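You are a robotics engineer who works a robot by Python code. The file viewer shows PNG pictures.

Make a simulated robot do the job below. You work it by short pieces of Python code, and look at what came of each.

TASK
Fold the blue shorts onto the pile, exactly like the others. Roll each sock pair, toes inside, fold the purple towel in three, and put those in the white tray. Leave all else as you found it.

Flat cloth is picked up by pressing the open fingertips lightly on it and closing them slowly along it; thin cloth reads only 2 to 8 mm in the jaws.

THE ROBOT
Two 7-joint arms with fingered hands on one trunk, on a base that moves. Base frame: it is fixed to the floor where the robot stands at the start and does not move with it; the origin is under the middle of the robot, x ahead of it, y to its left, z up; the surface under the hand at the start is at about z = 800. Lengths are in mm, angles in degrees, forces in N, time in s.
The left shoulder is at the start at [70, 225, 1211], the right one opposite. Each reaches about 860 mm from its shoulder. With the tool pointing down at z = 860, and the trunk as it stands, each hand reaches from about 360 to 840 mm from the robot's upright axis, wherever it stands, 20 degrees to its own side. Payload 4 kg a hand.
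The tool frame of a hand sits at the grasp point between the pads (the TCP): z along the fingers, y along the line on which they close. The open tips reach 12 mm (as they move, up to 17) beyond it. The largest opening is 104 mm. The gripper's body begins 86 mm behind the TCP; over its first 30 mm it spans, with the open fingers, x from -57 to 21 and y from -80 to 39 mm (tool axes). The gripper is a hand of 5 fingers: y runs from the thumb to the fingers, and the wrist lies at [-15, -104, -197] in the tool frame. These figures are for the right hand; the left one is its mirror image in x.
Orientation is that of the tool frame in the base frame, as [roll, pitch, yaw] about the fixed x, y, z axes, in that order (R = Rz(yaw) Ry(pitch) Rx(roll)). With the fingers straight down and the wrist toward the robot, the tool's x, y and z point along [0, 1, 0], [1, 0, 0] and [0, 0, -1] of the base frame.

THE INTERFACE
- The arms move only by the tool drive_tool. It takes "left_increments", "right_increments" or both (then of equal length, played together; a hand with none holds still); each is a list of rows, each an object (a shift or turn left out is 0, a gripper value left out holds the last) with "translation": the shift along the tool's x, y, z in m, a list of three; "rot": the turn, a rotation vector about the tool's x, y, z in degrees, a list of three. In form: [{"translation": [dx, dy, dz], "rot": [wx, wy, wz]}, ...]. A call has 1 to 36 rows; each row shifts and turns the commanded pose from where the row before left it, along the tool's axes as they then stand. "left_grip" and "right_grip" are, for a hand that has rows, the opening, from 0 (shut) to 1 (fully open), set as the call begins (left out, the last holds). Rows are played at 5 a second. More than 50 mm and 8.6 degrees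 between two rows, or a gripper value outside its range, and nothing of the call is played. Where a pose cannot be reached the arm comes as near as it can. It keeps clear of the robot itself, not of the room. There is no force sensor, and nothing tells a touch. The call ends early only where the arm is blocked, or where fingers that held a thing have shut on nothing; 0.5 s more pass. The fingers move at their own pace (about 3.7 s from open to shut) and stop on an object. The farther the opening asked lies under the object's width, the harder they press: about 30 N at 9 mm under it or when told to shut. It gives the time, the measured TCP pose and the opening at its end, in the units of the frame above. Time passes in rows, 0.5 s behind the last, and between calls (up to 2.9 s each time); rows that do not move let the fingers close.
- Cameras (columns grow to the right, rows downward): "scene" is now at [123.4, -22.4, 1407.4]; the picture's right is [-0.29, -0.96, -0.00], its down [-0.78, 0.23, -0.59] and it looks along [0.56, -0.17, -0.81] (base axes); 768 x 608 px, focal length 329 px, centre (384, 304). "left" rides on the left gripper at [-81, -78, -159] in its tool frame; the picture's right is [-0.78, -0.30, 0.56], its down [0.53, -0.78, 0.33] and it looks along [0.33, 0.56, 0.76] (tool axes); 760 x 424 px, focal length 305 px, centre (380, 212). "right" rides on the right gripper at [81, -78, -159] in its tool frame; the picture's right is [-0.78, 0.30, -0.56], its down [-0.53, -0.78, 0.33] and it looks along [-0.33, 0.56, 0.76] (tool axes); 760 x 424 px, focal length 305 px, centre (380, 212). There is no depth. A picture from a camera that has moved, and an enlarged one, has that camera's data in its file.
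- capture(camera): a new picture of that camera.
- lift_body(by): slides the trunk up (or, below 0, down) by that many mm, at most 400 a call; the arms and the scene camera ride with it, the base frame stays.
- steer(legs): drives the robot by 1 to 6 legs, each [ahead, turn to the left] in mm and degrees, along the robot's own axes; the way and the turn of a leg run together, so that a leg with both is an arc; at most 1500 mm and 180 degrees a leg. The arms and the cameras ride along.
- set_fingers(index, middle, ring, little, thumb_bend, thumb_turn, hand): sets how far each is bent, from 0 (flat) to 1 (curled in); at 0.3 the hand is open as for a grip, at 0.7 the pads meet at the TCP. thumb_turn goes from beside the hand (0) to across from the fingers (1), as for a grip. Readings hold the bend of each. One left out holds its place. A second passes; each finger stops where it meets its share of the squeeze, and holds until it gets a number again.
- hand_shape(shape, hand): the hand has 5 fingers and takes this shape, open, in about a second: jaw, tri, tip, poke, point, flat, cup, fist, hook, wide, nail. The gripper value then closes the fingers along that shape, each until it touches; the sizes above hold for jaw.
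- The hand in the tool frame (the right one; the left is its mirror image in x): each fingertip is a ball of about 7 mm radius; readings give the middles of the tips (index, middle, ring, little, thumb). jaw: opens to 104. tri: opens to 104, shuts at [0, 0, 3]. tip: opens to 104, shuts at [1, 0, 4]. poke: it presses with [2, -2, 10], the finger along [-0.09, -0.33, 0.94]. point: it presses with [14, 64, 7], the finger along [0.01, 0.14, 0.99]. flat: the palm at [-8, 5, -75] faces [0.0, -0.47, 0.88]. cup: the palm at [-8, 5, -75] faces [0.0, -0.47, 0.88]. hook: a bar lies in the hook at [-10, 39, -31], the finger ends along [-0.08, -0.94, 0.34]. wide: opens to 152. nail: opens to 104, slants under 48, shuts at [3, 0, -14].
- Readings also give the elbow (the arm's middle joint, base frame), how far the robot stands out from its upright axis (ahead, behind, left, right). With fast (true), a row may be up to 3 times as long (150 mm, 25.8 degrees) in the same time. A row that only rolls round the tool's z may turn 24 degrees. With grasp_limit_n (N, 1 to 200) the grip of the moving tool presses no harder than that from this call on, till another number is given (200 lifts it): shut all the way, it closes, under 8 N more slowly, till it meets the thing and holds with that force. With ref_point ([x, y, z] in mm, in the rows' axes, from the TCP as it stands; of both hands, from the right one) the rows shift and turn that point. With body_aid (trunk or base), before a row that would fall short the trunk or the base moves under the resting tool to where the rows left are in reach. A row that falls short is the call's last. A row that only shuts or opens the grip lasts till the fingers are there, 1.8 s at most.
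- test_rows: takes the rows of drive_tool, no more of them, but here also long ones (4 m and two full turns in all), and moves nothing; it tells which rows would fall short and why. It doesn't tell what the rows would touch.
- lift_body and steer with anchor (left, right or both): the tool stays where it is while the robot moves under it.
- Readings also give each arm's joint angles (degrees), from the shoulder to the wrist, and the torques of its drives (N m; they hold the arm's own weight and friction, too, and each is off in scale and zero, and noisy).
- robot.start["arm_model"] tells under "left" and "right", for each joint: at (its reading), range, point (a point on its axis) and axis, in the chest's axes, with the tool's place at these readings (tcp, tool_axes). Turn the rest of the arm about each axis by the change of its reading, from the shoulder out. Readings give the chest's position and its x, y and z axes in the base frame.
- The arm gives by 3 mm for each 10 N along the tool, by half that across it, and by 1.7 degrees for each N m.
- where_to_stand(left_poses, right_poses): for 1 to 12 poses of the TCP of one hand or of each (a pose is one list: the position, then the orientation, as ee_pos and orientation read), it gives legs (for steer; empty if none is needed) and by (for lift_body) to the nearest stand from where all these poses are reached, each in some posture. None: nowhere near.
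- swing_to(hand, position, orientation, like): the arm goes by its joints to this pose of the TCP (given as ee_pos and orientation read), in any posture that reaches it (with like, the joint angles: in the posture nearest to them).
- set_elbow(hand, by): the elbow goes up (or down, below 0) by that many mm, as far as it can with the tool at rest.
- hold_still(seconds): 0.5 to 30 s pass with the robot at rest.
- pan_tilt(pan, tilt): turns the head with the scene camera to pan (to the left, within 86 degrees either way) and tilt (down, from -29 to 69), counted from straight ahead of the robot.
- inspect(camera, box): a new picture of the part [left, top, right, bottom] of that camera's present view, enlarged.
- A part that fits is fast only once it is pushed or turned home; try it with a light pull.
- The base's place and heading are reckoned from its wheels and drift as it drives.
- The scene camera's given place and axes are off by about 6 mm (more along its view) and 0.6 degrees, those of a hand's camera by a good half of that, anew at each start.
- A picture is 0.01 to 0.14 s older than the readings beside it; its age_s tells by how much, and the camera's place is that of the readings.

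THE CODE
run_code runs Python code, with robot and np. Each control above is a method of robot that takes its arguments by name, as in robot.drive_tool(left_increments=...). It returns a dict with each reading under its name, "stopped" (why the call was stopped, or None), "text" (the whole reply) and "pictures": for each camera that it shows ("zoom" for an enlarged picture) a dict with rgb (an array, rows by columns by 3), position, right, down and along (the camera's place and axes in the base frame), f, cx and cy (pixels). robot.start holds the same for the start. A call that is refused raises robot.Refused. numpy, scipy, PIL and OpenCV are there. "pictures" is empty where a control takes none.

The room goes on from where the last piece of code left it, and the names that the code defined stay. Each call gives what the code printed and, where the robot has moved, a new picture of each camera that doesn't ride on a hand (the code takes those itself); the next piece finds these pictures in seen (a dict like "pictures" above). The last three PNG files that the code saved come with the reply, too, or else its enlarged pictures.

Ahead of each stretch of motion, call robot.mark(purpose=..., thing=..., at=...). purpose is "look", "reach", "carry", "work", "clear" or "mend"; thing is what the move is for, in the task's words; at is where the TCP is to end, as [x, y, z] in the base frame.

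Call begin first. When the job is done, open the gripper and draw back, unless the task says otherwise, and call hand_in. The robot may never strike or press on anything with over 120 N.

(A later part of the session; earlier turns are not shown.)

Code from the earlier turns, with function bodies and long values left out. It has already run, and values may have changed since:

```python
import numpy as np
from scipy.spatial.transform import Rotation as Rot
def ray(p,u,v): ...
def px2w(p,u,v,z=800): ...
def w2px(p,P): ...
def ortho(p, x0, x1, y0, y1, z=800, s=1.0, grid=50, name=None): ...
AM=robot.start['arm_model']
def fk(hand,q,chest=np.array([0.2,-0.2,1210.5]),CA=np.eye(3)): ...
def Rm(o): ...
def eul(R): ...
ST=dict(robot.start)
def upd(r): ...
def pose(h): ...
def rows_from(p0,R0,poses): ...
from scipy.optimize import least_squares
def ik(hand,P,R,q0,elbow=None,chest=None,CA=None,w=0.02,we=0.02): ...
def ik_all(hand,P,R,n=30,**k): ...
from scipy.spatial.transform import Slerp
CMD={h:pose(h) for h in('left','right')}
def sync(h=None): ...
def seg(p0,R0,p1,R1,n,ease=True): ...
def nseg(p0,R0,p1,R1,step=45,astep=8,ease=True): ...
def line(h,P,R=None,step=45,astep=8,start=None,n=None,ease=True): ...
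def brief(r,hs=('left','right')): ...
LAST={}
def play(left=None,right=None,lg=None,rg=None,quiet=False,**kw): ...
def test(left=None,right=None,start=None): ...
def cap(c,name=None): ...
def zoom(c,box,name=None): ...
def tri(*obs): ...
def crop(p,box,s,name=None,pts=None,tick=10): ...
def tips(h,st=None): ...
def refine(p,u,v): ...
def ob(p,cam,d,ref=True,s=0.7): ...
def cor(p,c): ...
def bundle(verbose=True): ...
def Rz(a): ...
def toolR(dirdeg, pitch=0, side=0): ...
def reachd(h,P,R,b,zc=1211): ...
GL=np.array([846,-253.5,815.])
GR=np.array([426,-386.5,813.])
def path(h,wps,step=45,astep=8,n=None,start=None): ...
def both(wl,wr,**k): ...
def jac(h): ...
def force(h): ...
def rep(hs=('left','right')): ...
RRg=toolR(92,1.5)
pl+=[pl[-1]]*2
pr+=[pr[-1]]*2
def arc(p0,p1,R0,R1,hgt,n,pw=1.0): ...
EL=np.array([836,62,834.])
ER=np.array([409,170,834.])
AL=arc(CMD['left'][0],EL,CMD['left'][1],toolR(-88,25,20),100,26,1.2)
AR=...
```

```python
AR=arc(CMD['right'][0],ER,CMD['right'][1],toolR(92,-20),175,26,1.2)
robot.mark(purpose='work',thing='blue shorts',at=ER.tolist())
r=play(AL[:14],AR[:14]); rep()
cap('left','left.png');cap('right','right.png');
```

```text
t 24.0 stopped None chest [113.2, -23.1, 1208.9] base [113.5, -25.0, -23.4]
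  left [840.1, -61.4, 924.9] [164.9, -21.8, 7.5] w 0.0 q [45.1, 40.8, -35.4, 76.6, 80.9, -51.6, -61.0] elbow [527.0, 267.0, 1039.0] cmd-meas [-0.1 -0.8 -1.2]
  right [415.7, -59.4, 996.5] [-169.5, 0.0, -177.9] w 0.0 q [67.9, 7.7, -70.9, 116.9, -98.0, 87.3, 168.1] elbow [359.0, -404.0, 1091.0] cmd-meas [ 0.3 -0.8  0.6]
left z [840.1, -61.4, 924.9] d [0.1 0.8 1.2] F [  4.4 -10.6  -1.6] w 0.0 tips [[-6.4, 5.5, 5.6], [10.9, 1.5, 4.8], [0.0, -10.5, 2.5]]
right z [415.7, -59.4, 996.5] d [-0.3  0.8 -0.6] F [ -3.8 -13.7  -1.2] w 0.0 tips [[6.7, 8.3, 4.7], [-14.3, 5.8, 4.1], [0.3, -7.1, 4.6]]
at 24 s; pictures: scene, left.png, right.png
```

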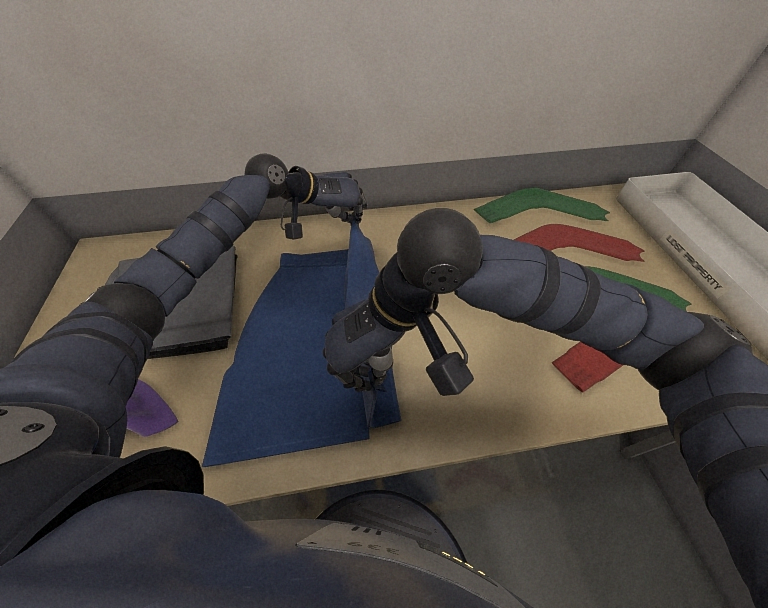

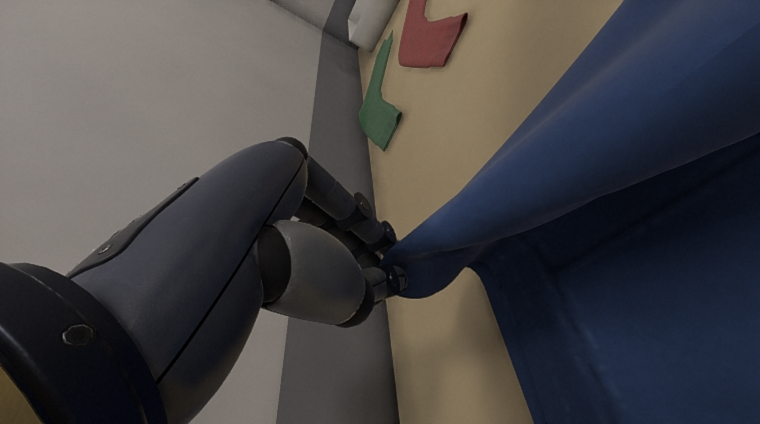

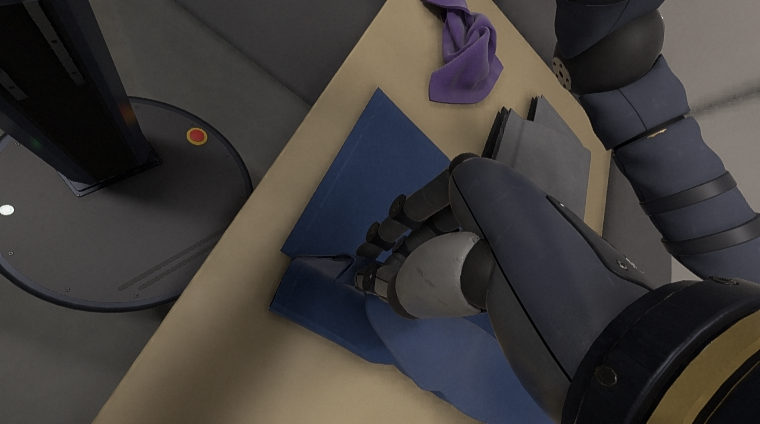

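```python
r=upd(robot.steer(legs=[[0,18]],anchor='both')); brief(r); sync()
def lay(p0,top,end,R0,R1,n1,n2,bulge=1.25):
    A=seg(p0,R0,np.array(top,float),R0,n1,ease=False) if n1 else []
    sl=Slerp([0,1],Rot.from_matrix([R0,R1])); top=np.array(top,float);end=np.array(end,float)
    for i in range(1,n2+1):
        t=i/n2; t=0.6*t+0.4*np.sin(t*np.pi/2); a=t*np.pi/2
        s=np.sin(a)**bulge; c=1-max(np.cos(a),0)**bulge
        P=top+(end-top)*np.array([s,s,c]); A.append((P,sl(s).as_matrix()))
    return A
BL=lay(CMD['left'][0],[840,-55,938],EL,CMD['left'][1],toolR(-88,25,20),3,15)
BR=lay(CMD['right'][0],[415,-48,1056],ER,CMD['right'][1],toolR(92,-20),3,15)
test(BL,BR)
```

```text
t 29.1 stopped None chest [112.6, -23.6, 1209.4] base [113.7, -25.9, -5.9]
  left [839.2, -68.2, 924.3] [165.0, -21.7, 7.1] w 0.0 q [59.9, 12.1, -43.8, 51.3, 80.3, -54.7, -74.2] elbow [499.0, 218.0, 1058.0] cmd-meas [ 0.8  6.  -0.6]
  right [415.1, -63.5, 997.1] [-169.5, -0.1, -178.1] w 0.0 q [41.9, 10.9, -43.4, 131.3, -111.9, 114.5, 172.2] elbow [381.0, -328.0, 976.0] cmd-meas [0.9 3.3 0. ]
right hand would fall short: row 1, 2, 3, 5 (row 1: joint 6, 7 at its end (1 is at the shoulder); short by 15.0 mm and 0.0 degrees; the last pose is in reach with the trunk moved by 50.0 mm; with body_aid the robot looks for a place from which the rows are in reach)
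left fingertips at the last pose, as now bent (base frame): [[832.0, 54.0, 831.0], [848.0, 60.0, 834.0], [862.0, 66.0, 842.0], [872.0, 72.0, 859.0], [837.0, 70.0, 827.0]]
right fingertips at the last pose, as now bent (base frame): [[403.0, 176.0, 828.0], [423.0, 175.0, 828.0], [437.0, 171.0, 834.0], [452.0, 177.0, 845.0], [409.0, 162.0, 833.0]]
at 29 s; pictures: scene
```

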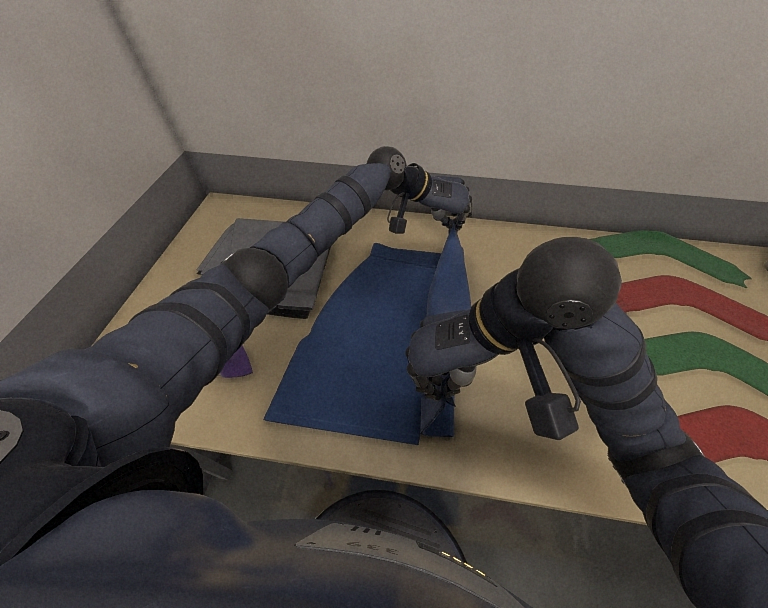

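```python
def lay2(p0,top,end,R0,Rt,R1,n1,n2,bulge=1.25):
    return seg(p0,R0,np.array(top,float),Rt,n1,ease=False)+lay(top,top,end,Rt,R1,0,n2,bulge)
BR=lay2(CMD['right'][0],[415,-46,1056],ER,CMD['right'][1],toolR(84,10),toolR(90,-18),3,15)
test(BL,BR)
print(ST['trunk travel left (down, up)'])
```

```text
right hand would fall short: row 4, 5, 13, 14, 15 (row 4: joint 6, 7 at its end (1 is at the shoulder); short by 16.0 mm and 2.0 degrees; another posture of the arm reaches the last pose; with body_aid the robot looks for a place from which the rows are in reach)
left fingertips at the last pose, as now bent (base frame): [[832.0, 54.0, 831.0], [848.0, 60.0, 834.0], [862.0, 66.0, 842.0], [872.0, 72.0, 859.0], [837.0, 70.0, 827.0]]
right fingertips at the last pose, as now bent (base frame): [[403.0, 176.0, 828.0], [423.0, 174.0, 828.0], [437.0, 170.0, 834.0], [452.0, 176.0, 845.0], [409.0, 162.0, 832.0]]
[-704.0, 236.0]
at 29 s; pictures: scene
```

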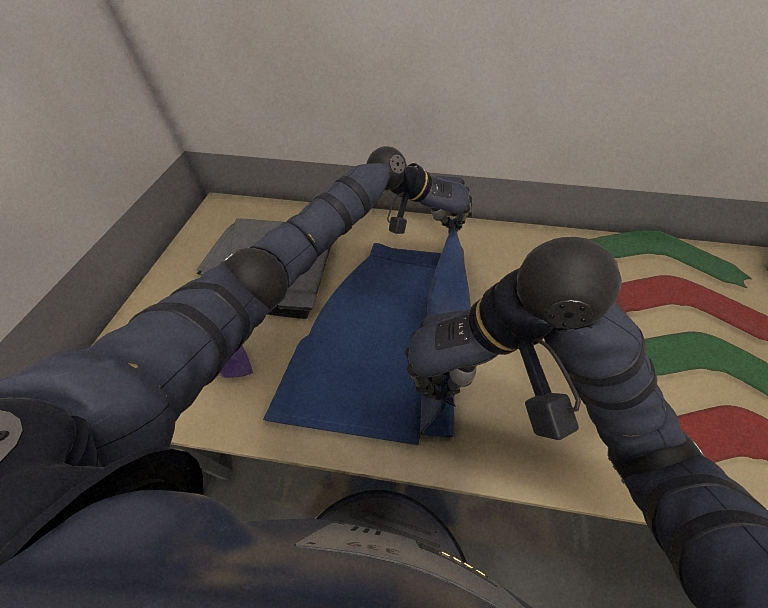

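```python
def ikm(hand,P,R,q0=None,chest=None,CA=None):
    """IK in the present branch that maximises joint margin"""
    chest=np.array(ST['chest position']) if chest is None else np.array(chest)
    CA=np.array(ST['chest axes']).T if CA is None else CA
    rg=np.array(AM[hand]['range']); q0=np.array(ST[hand+'_joint angles']) if q0 is None else q0
    q0=np.clip(np.array(q0,float),rg[:,0]+.5,rg[:,1]-.5)
    def f(q):
        t,TR,pts=fk(hand,q,chest,CA); m=np.minimum(q-rg[:,0],rg[:,1]-q)
        return np.concatenate([t-P,np.degrees(Rot.from_matrix(TR.T@R).as_rotvec())*4,0.002*(q-q0),0.03*np.maximum(0,30-m)])
    s=least_squares(f,q0,bounds=(rg[:,0],rg[:,1]))
    t,TR,pts=fk(hand,s.x,chest,CA); q=s.x
    return q,round(np.linalg.norm(t-P),1),pts[3],round(np.minimum(q-rg[:,0],rg[:,1]-q).min())
for P in ([415,-46,1056],[412,80,980],[409,170,834]):
    print(P)
    for d,p,s in [(92,-10,0),(92,10,0),(75,0,0),(110,0,0),(92,0,-20),(92,0,20),(92,-20,-20)]:
        print((d,p,s),*ikm('right',np.array(P,float),toolR(d,p,s)))
```

```text
[415, -46, 1056]
(92, -10, 0) [  48.9    7.   -39.7  127.4 -104.7  115.   172. ] 17.7 [ 412.4 -308.9 1004.9] 0
(92, 10, 0) [ 44.1  18.9 -35.9 134.2 -98.1  94.9 172. ] 0.0 [ 378.9 -374.1  994.1] 0
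(75, 0, 0) [  31.8    3.2  -28.3  137.8 -121.4  115.   172. ] 26.3 [ 345.4 -283.   938.3] 0
(110, 0, 0) [ 111.1   31.9 -103.1  125.2  -54.8   46.6  143.5] 0.0 [ 413.  -440.  1309.9] 19
(92, 0, -20) [  47.3   12.   -42.2  144.  -117.7  107.1  172. ] 1.5 [ 400.8 -335.9  999.8] 0
(92, 0, 20) [ 41.6   4.9 -30.3 116.8 -93.7 115.  172. ] 18.1 [ 387.  -296.7  974.3] 0
(92, -20, -20) [  58.7    8.   -53.   136.  -115.2  115.   172. ] 16.6 [ 441.1 -314.7 1048.9] 0
[412, 80, 980]
(92, -10, 0) [  40.2  -10.6  -56.   114.5 -131.4  111.5  172. ] 0.0 [ 381.2 -200.7  971.2] 0
(92, 10, 0) [  30.2   -1.6  -49.2  122.9 -127.6   95.1  163.8] 0.0 [ 337.  -248.7  931.3] 8
(75, 0, 0) [  23.6  -13.4  -50.   124.4 -152.   111.8  172. ] 0.0 [ 306.3 -178.3  923.8] 0
(110, 0, 0) [  52.9    2.1  -63.3  112.5 -106.5   88.4  160.1] 0.0 [ 426.6 -277.  1017.4] 12
(92, 0, -20) [  35.    -3.   -62.7  129.7 -148.2   99.9  165.2] 0.0 [ 357.2 -240.5  945.6] 7
(92, 0, 20) [  36.    -8.3  -46.   106.8 -115.4  106.3  172. ] 0.0 [ 365.8 -214.3  955.1] 0
(92, -20, -20) [  48.2  -12.   -70.3  118.6 -142.5  114.2  172. ] 0.0 [ 408.4 -193.4 1001.9] 0
[409, 170, 834]
(92, -10, 0) [  31.1  -13.7  -70.1   91.7 -145.    87.1  163.3] 0.0 [ 336.6 -176.5  942.1] 9
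(92, 10, 0) [  21.3   -4.4  -62.9  100.  -139.6   71.   151.8] 0.0 [ 290.  -224.8  907.6] 19
(75, 0, 0) [  15.5  -11.2  -63.1  101.4 -162.1   81.7  168.5] 0.0 [ 260.9 -183.3  903.3] 2
(110, 0, 0) [  41.8   -7.   -76.3   89.9 -120.4   72.5  147.6] 0.0 [ 383.7 -218.2  970.3] 16
(92, 0, -20) [  24.1   -5.2  -76.3  105.5 -164.    73.9  160.5] 0.0 [ 300.5 -220.1  913. ] 0
(92, 0, 20) [  29.9  -12.   -60.    83.3 -125.    83.4  157.5] 0.0 [ 334.4 -186.8  937.9] 11
(92, -20, -20) [  37.6  -16.3  -85.5   94.  -157.6   90.3  168.6] 0.0 [ 360.2 -163.6  963.8] 3
at 29 s; pictures: none, as the robot has not moved
```

```python
BR=lay2(CMD['right'][0],[415,-46,1056],ER,CMD['right'][1],toolR(110,5),toolR(100,-10),3,15)
test(BL,BR)
```

```text
every row is in reach
left fingertips at the last pose, as now bent (base frame): [[832.0, 54.0, 831.0], [848.0, 60.0, 834.0], [862.0, 66.0, 842.0], [872.0, 72.0, 859.0], [837.0, 70.0, 827.0]]
right fingertips at the last pose, as now bent (base frame): [[402.0, 176.0, 829.0], [422.0, 177.0, 829.0], [437.0, 175.0, 834.0], [451.0, 181.0, 846.0], [411.0, 162.0, 831.0]]
at 29 s; pictures: scene
```

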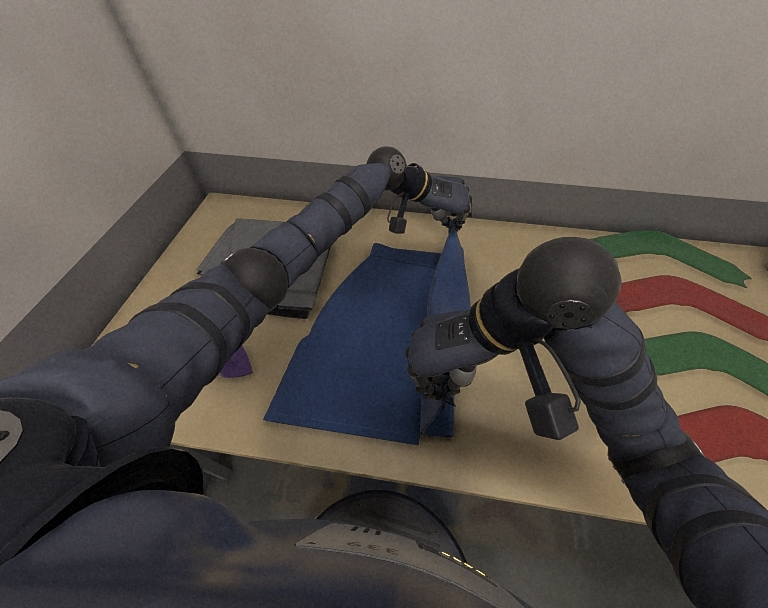

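```python
r=play(BL[:15],BR[:15]); rep()
L4=cor(cap('left','left.png'),'left');R4=cor(cap('right','right.png'),'right')
```

```text
t 32.8 stopped None chest [112.6, -23.4, 1210.0] base [113.7, -25.9, -5.9]
  left [836.0, 57.9, 849.7] [153.8, -18.2, 10.8] w 0.0 q [51.0, 19.0, -29.1, 39.2, 98.2, -62.3, -102.8] elbow [470.0, 263.0, 1025.0] cmd-meas [ 0.1  0.6 -0.3]
  right [409.9, 163.7, 866.4] [-170.5, 0.0, -169.6] w 0.0 q [53.8, -9.5, -83.8, 93.5, -121.3, 75.6, 170.4] elbow [426.0, -208.0, 1021.0] cmd-meas [-0.7 -0.1  0.6]
left z [836.0, 57.9, 849.7] d [-0.1 -0.6  0.3] F [ 4.7 -2.5 -1.2] w 0.0 tips [[-6.4, 5.5, 5.6], [10.9, 1.5, 4.8], [0.0, -10.5, 2.5]]
right z [409.9, 163.7, 866.4] d [ 0.7  0.1 -0.6] F [  4.  -16.8  -1.3] w 0.0 tips [[6.4, 8.1, 4.8], [-14.3, 5.8, 4.1], [0.3, -7.1, 4.6]]
at 33 s; pictures: scene, left.png, right.png
```

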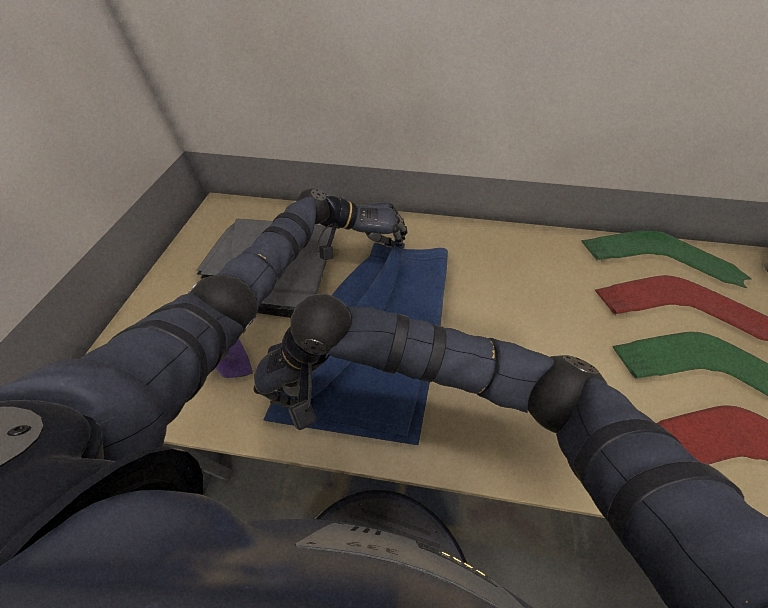

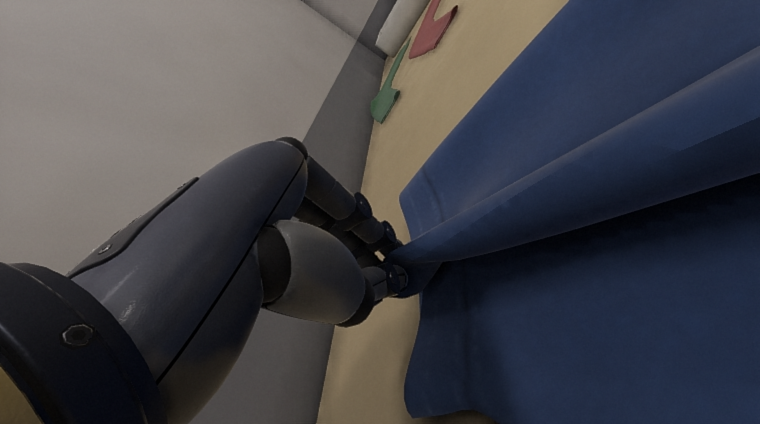

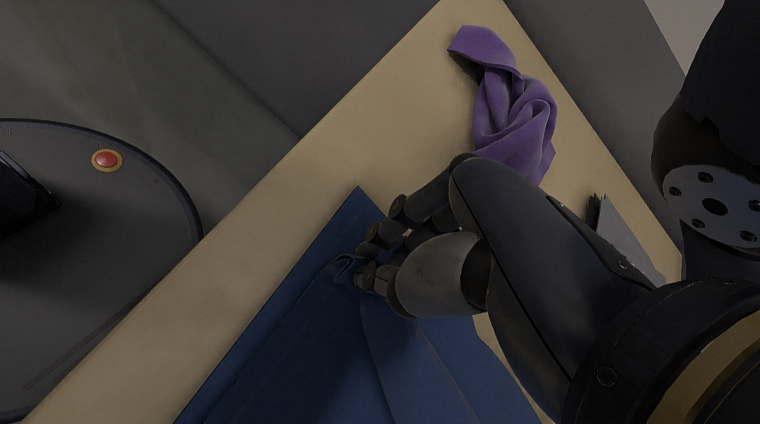

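```python
Z=cor(zoom('scene',[250,220,480,460],'z1.png'),'scene')
ortho(Z,330,930,-200,350,z=809,s=1.6,name='o.png');
```

```text
at 33 s; pictures: z1.png, o.png
```

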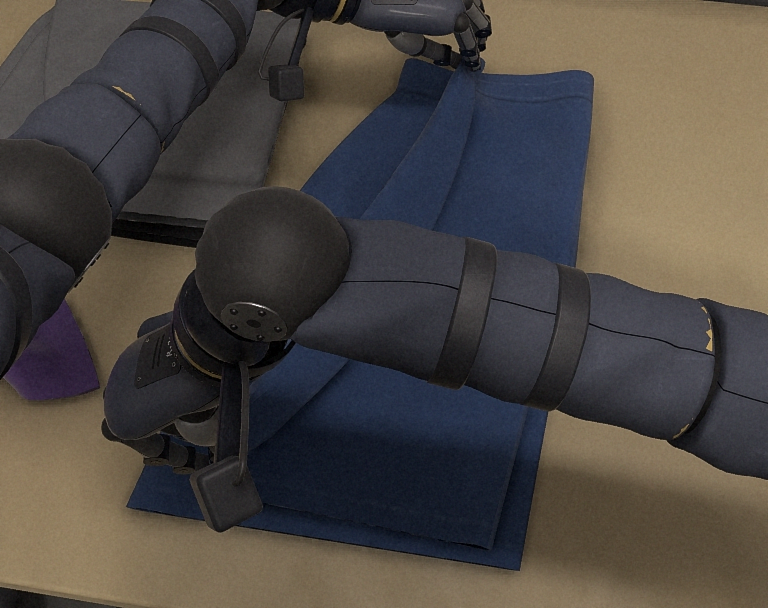

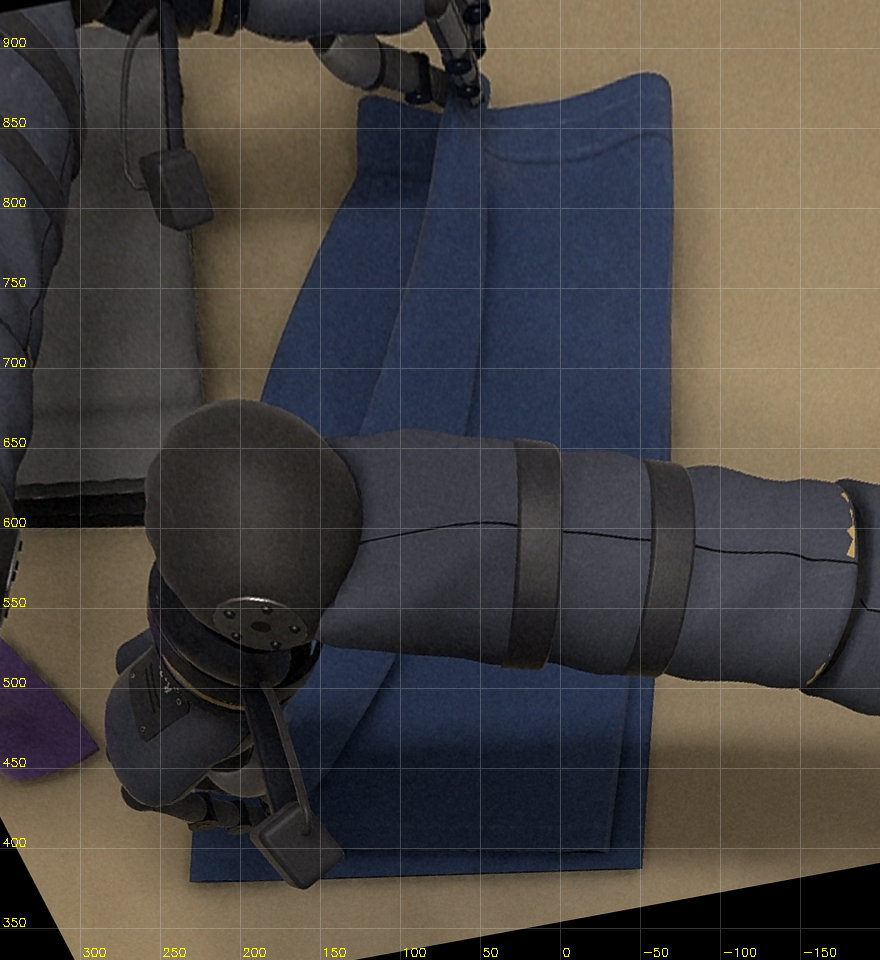

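```python
pl=line('left',[838,66,836],toolR(-88,40,15),n=4); pr=line('right',[404,168,832],toolR(102,-12),n=4)
play(pl,pr)
robot.mark(purpose='clear',thing='blue shorts',at=[838,66,840])
r=play(line('left',[838,66,843],n=7),line('right',[404,168,834],n=7),lg=0.5,rg=0.5); rep()
cap('left','left.png');cap('right','right.png');
Z=cor(zoom('scene',[250,220,480,460],'z1.png'),'scene')
```

```text
t 34.8 stopped None chest [112.7, -24.1, 1209.5] base [113.7, -25.9, -5.9]
  left [836.7, 61.5, 842.4] [145.4, -14.3, 11.3] w 0.0 q [62.9, 11.9, -23.0, 5.1, 105.1, -73.3, -123.4] elbow [508.0, 222.0, 1078.0] cmd-meas [ 1.3  4.5 -6.4]
  right [405.4, 166.9, 839.2] [-168.4, 0.0, -168.4] w 0.0 q [53.3, -11.0, -87.4, 89.9, -121.8, 73.6, 169.3] elbow [423.0, -200.0, 1019.0] cmd-meas [-1.4  1.1 -7.2]
t 37.4 stopped None chest [112.7, -23.5, 1208.5] base [113.7, -25.9, -5.9]
  left [835.9, 61.8, 848.7] [145.3, -14.3, 11.3] w 52.0 q [57.2, 15.1, -25.3, 19.3, 106.4, -71.1, -115.4] elbow [492.0, 241.0, 1050.0] cmd-meas [ 2.1  4.2 -5.7]
  right [405.7, 167.2, 840.7] [-168.3, 0.0, -168.4] w 52.0 q [53.5, -11.0, -87.2, 90.1, -121.6, 73.9, 169.4] elbow [424.0, -199.0, 1019.0] cmd-meas [-1.7  0.8 -6.7]
left z [835.9, 61.8, 848.7] d [-2.1 -4.2  5.7] F [ 6.3 -4.4 -2.9] w 52.0 tips [[-5.8, 33.0, 4.6], [11.1, 32.7, 4.1], [0.6, -34.5, 3.3]]
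right z [405.7, 167.2, 840.7] d [ 1.7 -0.8  6.7] F [  3.7 -16.3  -0.2] w 52.0 tips [[5.9, 33.2, 4.4], [-10.9, 33.0, 4.5], [-0.1, -33.7, 3.7]]
at 37 s; pictures: scene, left.png, right.png, z1.png
```

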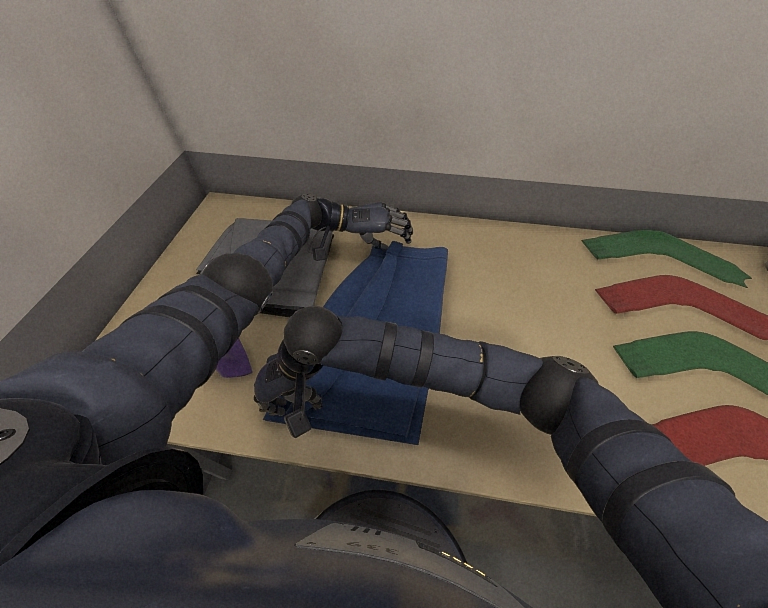

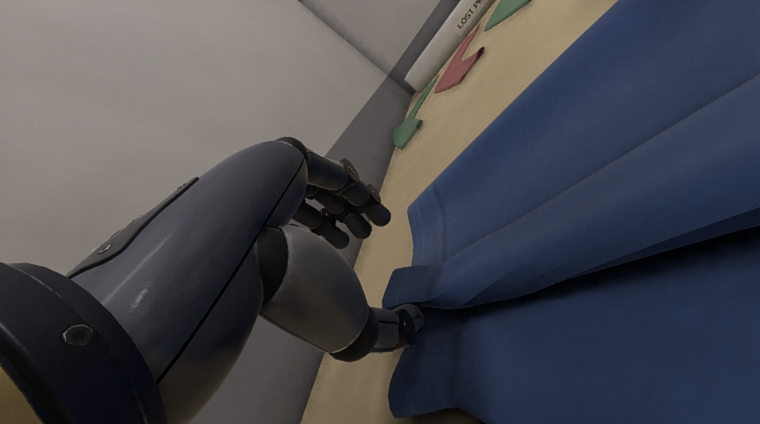

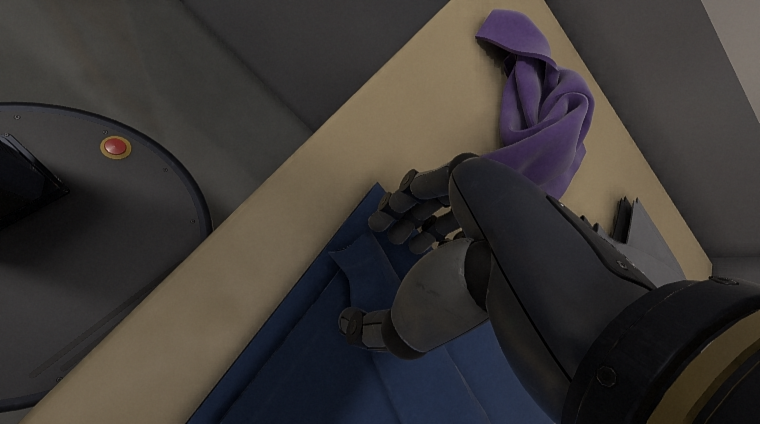

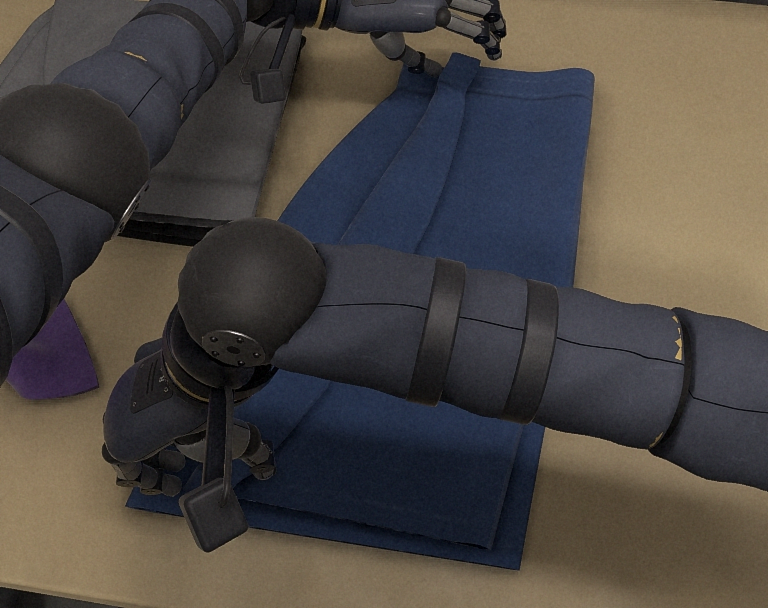

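```python
print(LAST['r']['text'][:300])
sync()
_play=play
def play(left=None,right=None,lg=None,rg=None,quiet=False,contact=False,**kw):
    T={h:list(t) for h,t in(('left',left),('right',right)) if t}
    n=max(len(t) for t in T.values())
    for t in T.values(): t+= [t[-1]]*(n-len(t))
    k=int(np.ceil(n/36)); cuts=np.linspace(0,n,k+1).astype(int)
    for a,b in zip(cuts[:-1],cuts[1:]):
        args=dict(kw)
        for h,t in T.items(): args[h+'_increments']=rows_from(*CMD[h],t[a:b])
        if lg is not None and 'left' in T: args['left_grip']=lg
        if rg is not None and 'right' in T: args['right_grip']=rg
        r=upd(robot.drive_tool(**args)); LAST['r']=r
        for h,t in T.items(): CMD[h]=(np.array(t[b-1][0],float),t[b-1][1])
        extra=[l for l in r['text'].split('\n') if l.split(':')[0] not in r]
        if extra: print('NOTE',extra)
        bad=r['stopped'] or any('short' in l for l in extra)
        if bad:
            print('STOPPED',r['stopped']); brief(r,tuple(T)); sync(); return r
    if not contact:
        for h in T:
            if np.linalg.norm(CMD[h][0]-pose(h)[0])>4.5: print('OFF',h,CMD[h][0]-pose(h)[0])
    if not quiet: brief(r,tuple(T))
    return r
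pl,pr=both([([830,80,900],toolR(-80,25,15)),([790,190,950],toolR(-30,10,5))],[([420,160,900],toolR(98,-5)),([560,70,920],toolR(45)),([640,20,880],toolR(12))])
test(pl,pr)
```

```text
time_s: 37.4
left_ee_pos: [835.9, 61.8, 848.7]
left_orientation: [145.3, -14.3, 11.3]
left_width: 52.0
left_shape: jaw
left_bend: [0.5, 0.5, 0.5, 0.5, 0.5, 1.0]
left_fingertips: [[-5.8, 33.0, 4.6], [11.1, 32.7, 4.1], [28.1, 32.8, -0.6], [41.7, 35.5, -12.0], [0.6, -34.5, 3.3]]
left_joint angles: [57.
right hand would fall short: row 8, 9, 10, 11, 12, 13, 14, 15, 16 (row 8: the arm would meet the robot's body; short by 24.0 mm and 8.0 degrees; another posture of the arm reaches the last pose; with body_aid the robot looks for a place from which the rows are in reach)
left fingertips at the last pose, as now bent (base frame): [[816.0, 168.0, 952.0], [824.0, 183.0, 953.0], [832.0, 198.0, 958.0], [838.0, 209.0, 972.0], [762.0, 206.0, 941.0]]
right fingertips at the last pose, as now bent (base frame): [[671.0, 32.0, 876.0], [674.0, 16.0, 876.0], [678.0, -1.0, 880.0], [684.0, -15.0, 892.0], [606.0, 13.0, 877.0]]
at 37 s; pictures: scene
```

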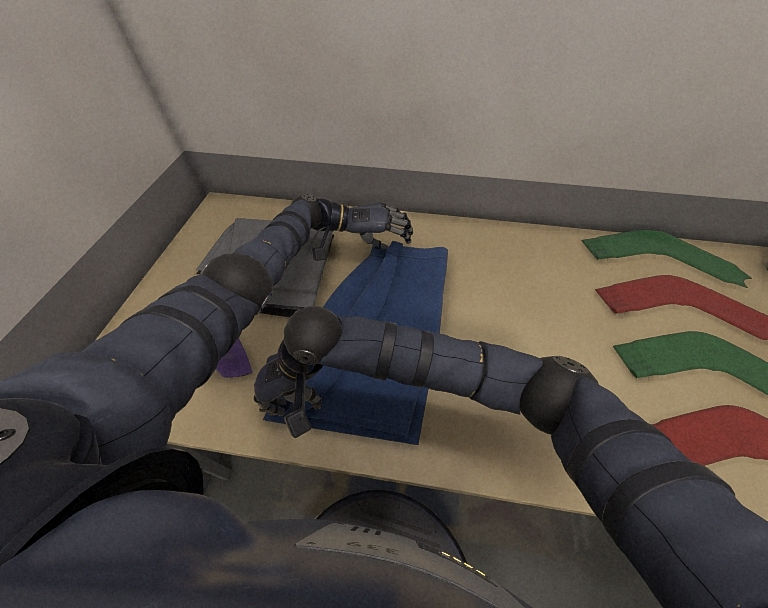

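```python
for P,R in [([640,20,920],toolR(12)),([640,30,820],toolR(12)),([620,220,820],toolR(12))]:
    print(P)
    for q,e,m in ik_all('right',P,R,n=16): print(q,e,round(m))
```

```text
[640, 20, 920]
[ 104.5    0.3 -122.5   95.6   58.3  -52.1   96.2] [ 480.6 -273.3 1281.1] 23
[ 47.4   0.8 -58.4  95.6  16.  -91.7  45.9] [ 408.7 -268.4  993. ] 23
[  47.4    0.8  -58.4   95.6 -164.    91.7 -134.1] [ 408.6 -268.4  992.9] 0
[ 42.5  -2.6 -52.6  95.6  10.3 -93.1  39.6] [ 391.5 -247.9  974.1] 20
[ 33.7 -10.6 -42.1  95.6  -1.2 -94.1  27.1] [ 356.2 -200.8  949.1] 12
[ 24.3 -23.  -30.   95.6 -15.9 -91.7  11.1] [ 311.6 -131.7  942.5] 0
[ 24.3 -23.  -30.   95.6 -15.9 -91.7  11.1] [ 311.6 -131.7  942.5] 0
[  24.3  -23.   -30.    95.7  164.    91.7 -168.9] [ 311.3 -131.7  942.3] 0
[640, 30, 820]
[ 104.8  -18.5 -147.    86.3 -127.3   34.   -58.5] [ 472.5 -171.8 1271.2] 0
[  98.6  -10.8 -137.6   86.3 -129.5   42.1  -68.8] [ 484.9 -213.2 1242.3] 9
[  90.5   -3.6 -126.3   86.3   46.1  -50.7  100.5] [ 489.  -252.5 1199.5] 19
[  86.2   -0.7 -120.7   86.3   43.6  -54.6   95.7] [ 487.3 -267.5 1176.6] 22
[ 15.7 -23.  -28.1  86.3 -19.7 -74.6  11. ] [ 270.7 -127.9  924.5] 0
[  18.2  -19.1  -32.4   86.3  164.    76.1 -164.2] [ 282.4 -149.1  920.8] 0
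[620, 220, 820]
at 37 s; pictures: none, as the robot has not moved
```

```python
robot.mark(purpose='clear',thing='blue shorts',at=[560,-300,980])
pl,pr=both([([826,75,895],toolR(-80,28,12)),([770,110,930],toolR(-50,10,5))],[([415,160,890],toolR(102,-8)),([470,40,940],toolR(100,0))])
r=play(pl,pr,lg=1.0,rg=0.7)
for q,e,m in ik_all('right',[580,-300,980],toolR(45),n=16): print(q,e,round(m))
```

```text
t 39.3 stopped None chest [112.7, -23.6, 1209.5] base [113.7, -25.9, -5.9]
  left [770.3, 110.0, 929.7] [169.9, -4.7, 41.1] w 98.2 q [44.6, 39.2, -37.4, 88.7, 63.2, -59.2, -17.8] elbow [422.0, 370.0, 1033.0] cmd-meas [-0.3  0.   0.3]
  right [470.0, 39.2, 939.8] [180.0, 0.2, -169.8] w 73.2 q [58.5, 14.7, -70.5, 109.8, -103.8, 73.9, 159.4] elbow [430.0, -349.0, 1046.0] cmd-meas [0.  0.8 0.2]
[-38.6 147.    6.4 114.   24.3  12.8  85.6] [ 327.7 -451.1 1414.6] 0
[-38.6 147.    6.4 114.   24.3  12.8  85.6] [ 327.7 -451.1 1414.6] 0
[-38.6 147.    6.4 114.   24.3  12.8  85.6] [ 327.7 -451.1 1414.6] 0
[126.  -23.  141.5 114.  101.   71.   44.3] [ 428.3 -164.8 1378.5] 0
[ 126.   -23.   141.5  114.   -78.9  -71.  -135.7] [ 428.4 -164.9 1378.3] 0
[ 129.7   56.5 -147.   114.   -68.6   25.6  165.5] [ 287.3 -538.7 1318.9] 0
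[-53.9 120.8  38.4 114.  107.1 -28.9 -12. ] [ 283.2 -546.1 1302.9] 12
[ 52.3  63.3 -49.9 114.  -97.7  64.6 172. ] [ 263.4 -555.2 1120.9] 0
[  28.2   28.5   -3.   114.    58.8 -102.9  -21.3] [ 296.  -426.6  963. ] 12
[  28.7   14.2    7.   114.    46.7 -115.   -30.9] [ 319.6 -355.6  939.2] 0
[  28.7   14.3    7.1  114.  -133.3  115.   149.1] [ 319.5 -355.6  939.1] 0
at 39 s; pictures: scene
```

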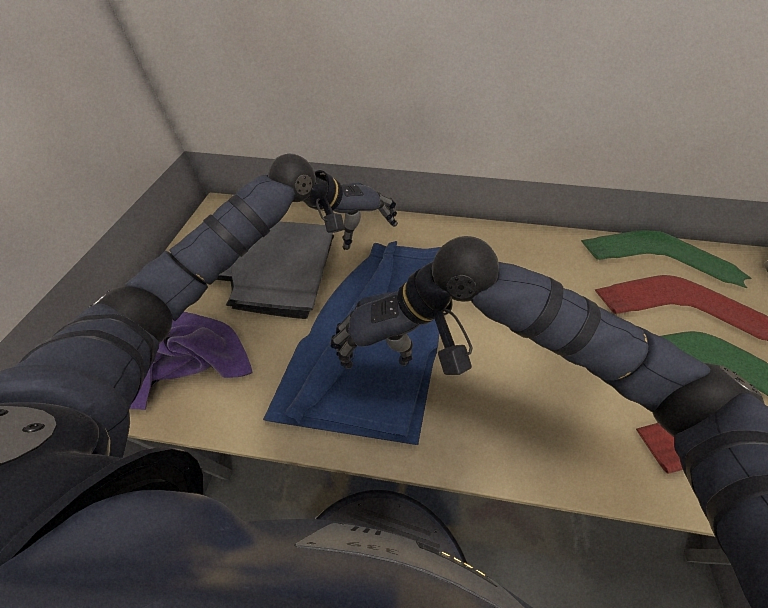

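```python
def swing(h,P,R,like=None):
    a=dict(hand=h,position=[float(x) for x in P],orientation=[float(x) for x in eul(R)])
    if like is not None: a['like']=[float(x) for x in like]
    r=upd(robot.swing_to(**a)); sync(); 
    extra=[l for l in r['text'].split('\n') if l.split(':')[0] not in r]
    if extra: print('NOTE',extra)
    brief(r,(h,)); return r
swing('right',[600,-300,980],toolR(45),like=[60,62,-60,110,80,-60,-5])
Z=cor(zoom('scene',[250,220,480,460],'z1.png'),'scene')
ortho(Z,330,930,-200,350,z=813,s=1.6,name='o.png'); cap('left','left.png');
```

```text
t 44.6 stopped None chest [112.6, -23.8, 1209.7] base [113.7, -25.9, -5.9]
  right [600.1, -300.3, 979.8] [179.9, 0.2, 135.2] w 73.5 q [59.1, 62.0, -57.4, 109.8, 83.9, -62.4, -9.4] elbow [279.0, -553.0, 1132.0] cmd-meas [0. 0. 0.]
at 45 s; pictures: scene, z1.png, o.png, left.png
```

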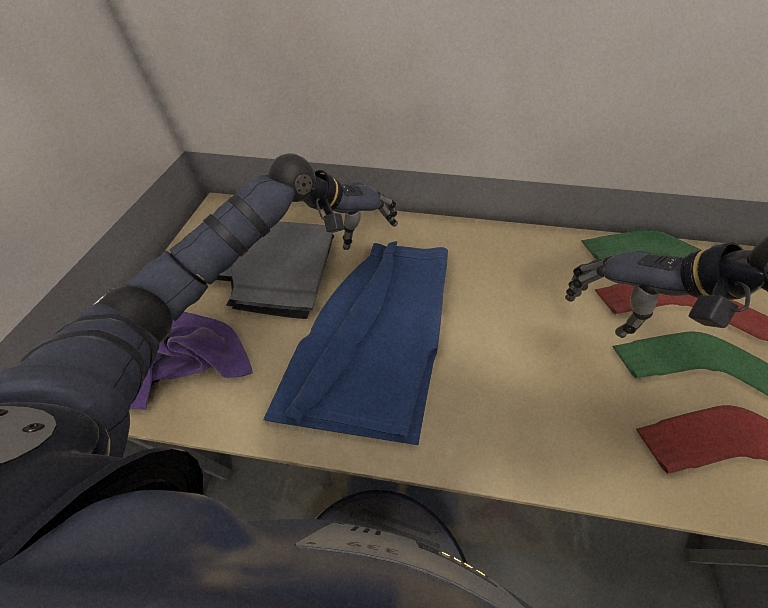

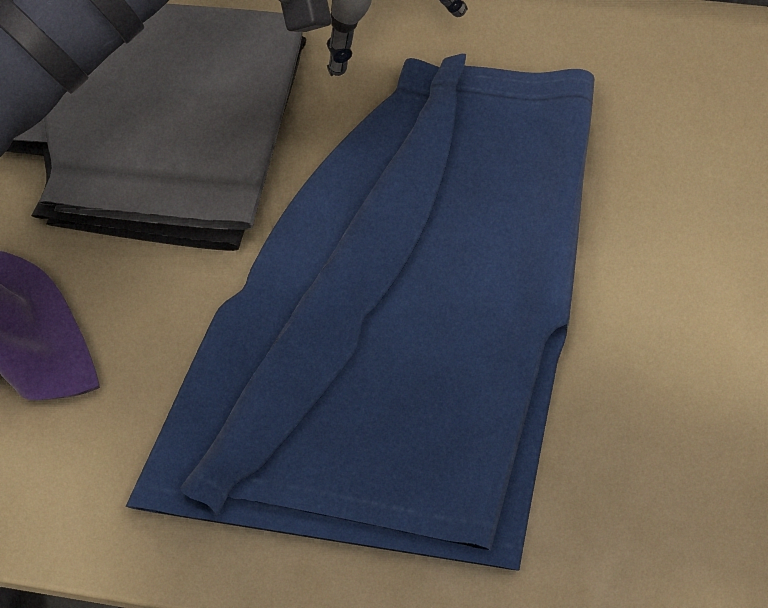

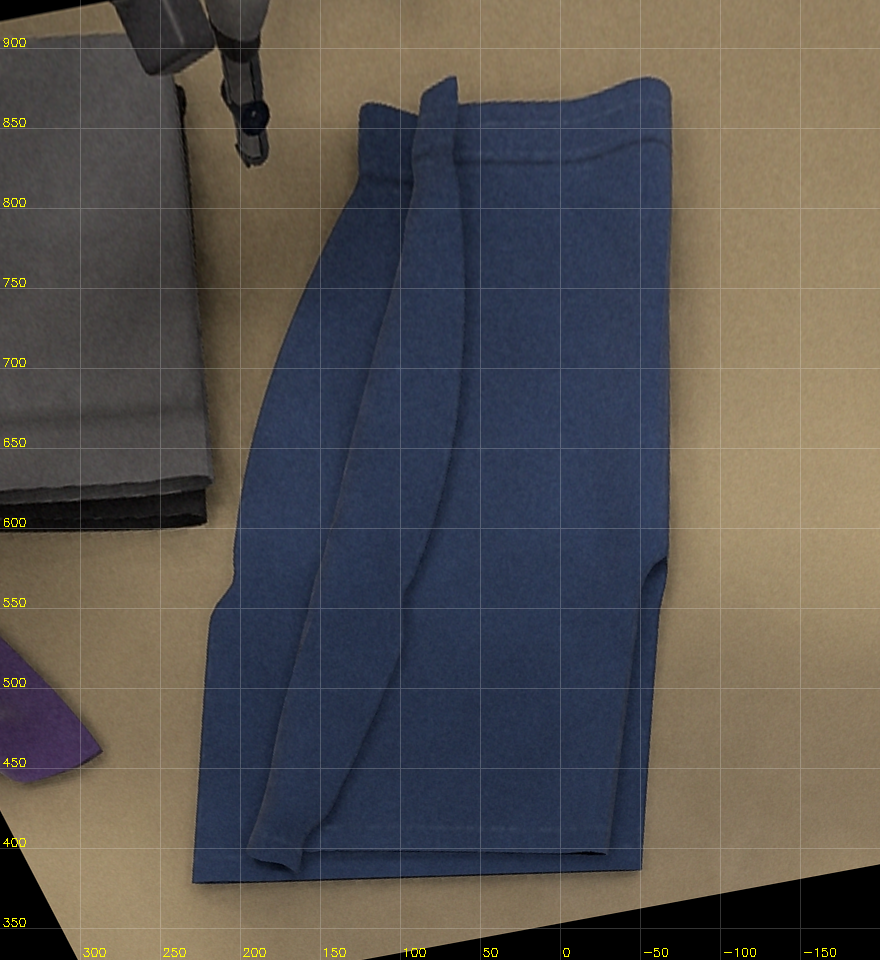

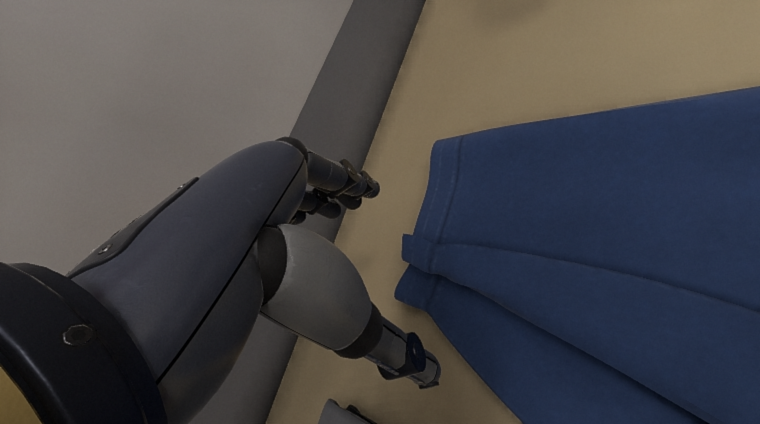

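```python
robot.mark(purpose='mend',thing='blue shorts',at=[655,180,822])
RB=toolR(-13)
pl=path('left',[([640,30,875],toolR(-16)),([621,28,840],RB),([621,28,820],RB)])
sw=line('left',[640,110,819.5],RB,step=12,start=pl[-1],ease=False)
test(pl+sw)
```

```text
every row is in reach
left fingertips at the last pose, as now bent (base frame): [[694.0, 92.0, 816.0], [700.0, 108.0, 815.0], [705.0, 124.0, 819.0], [705.0, 140.0, 838.0], [582.0, 124.0, 817.0]]
at 45 s; pictures: scene
```

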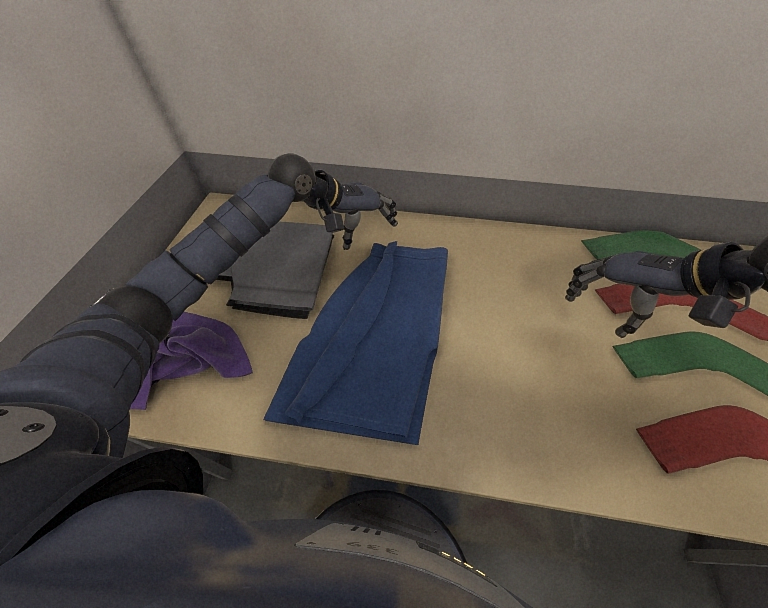

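```python
RB=toolR(-13,1)
pl=path('left',[([640,30,875],toolR(-16)),([621,28,840],RB),([621,28,819],RB)])
sw=line('left',[640,110,818.5],RB,step=12,start=pl[-1],ease=False)
r=play(pl+sw)
cap('left','left.png');Z=cor(zoom('scene',[250,220,480,460],'z1.png'),'scene')
```

```text
t 48.1 stopped None chest [112.6, -23.6, 1210.0] base [113.7, -25.9, -5.9]
  left [639.7, 111.1, 818.1] [178.8, -0.3, 77.0] w 98.2 q [21.8, 40.3, -40.9, 112.8, 20.3, -70.4, 41.3] elbow [337.0, 384.0, 974.0] cmd-meas [ 0.3 -1.1  0.4]
at 48 s; pictures: scene, left.png, z1.png
```

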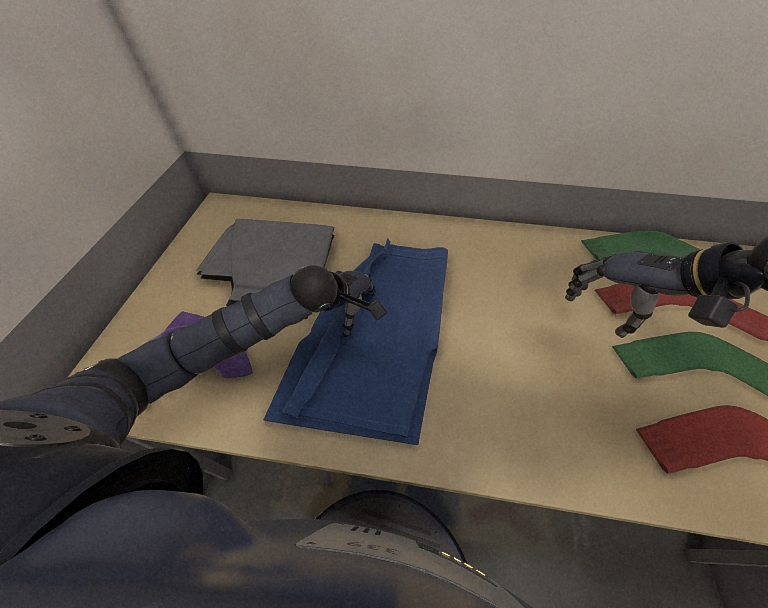

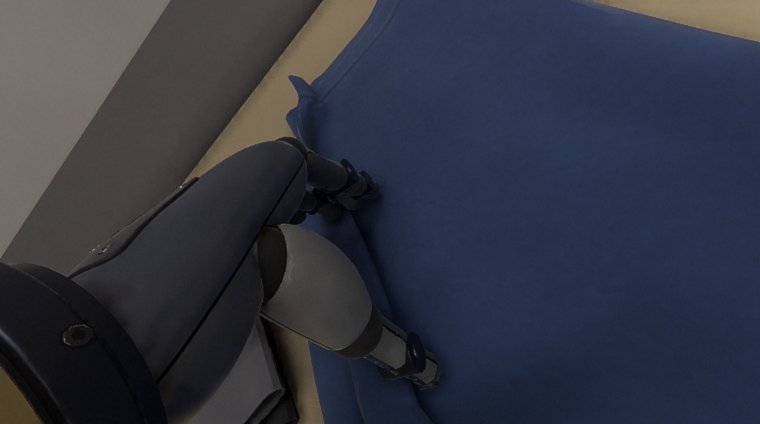

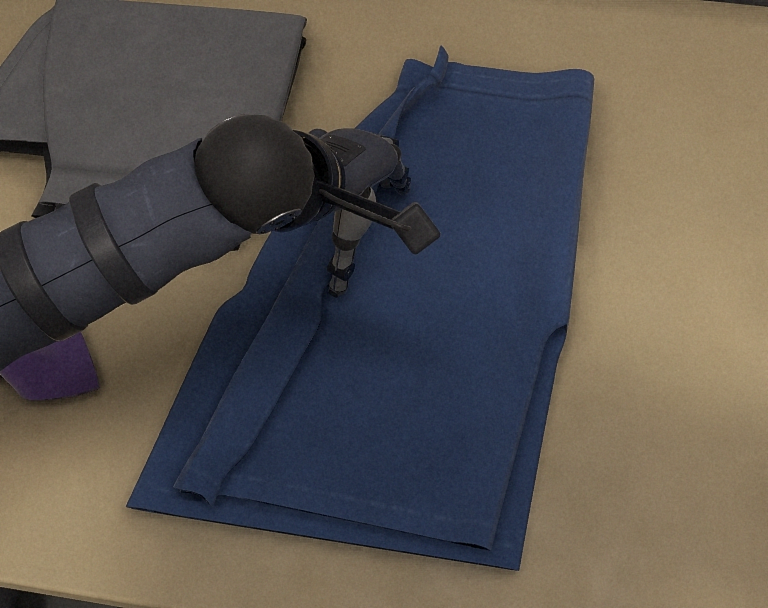

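```python
r=play(line('left',[645,182,818.5],RB,step=14,ease=False))
cap('left','left.png');Z=cor(zoom('scene',[250,220,480,460],'z1.png'),'scene')
```

```text
t 50.0 stopped None chest [112.4, -23.6, 1209.1] base [113.7, -25.9, -5.9]
  left [644.7, 183.3, 818.1] [178.8, -0.4, 77.0] w 98.2 q [18.6, 51.5, -36.9, 112.3, 28.9, -61.4, 38.3] elbow [315.0, 433.0, 1011.0] cmd-meas [ 0.3 -1.3  0.4]
at 50 s; pictures: scene, left.png, z1.png
```

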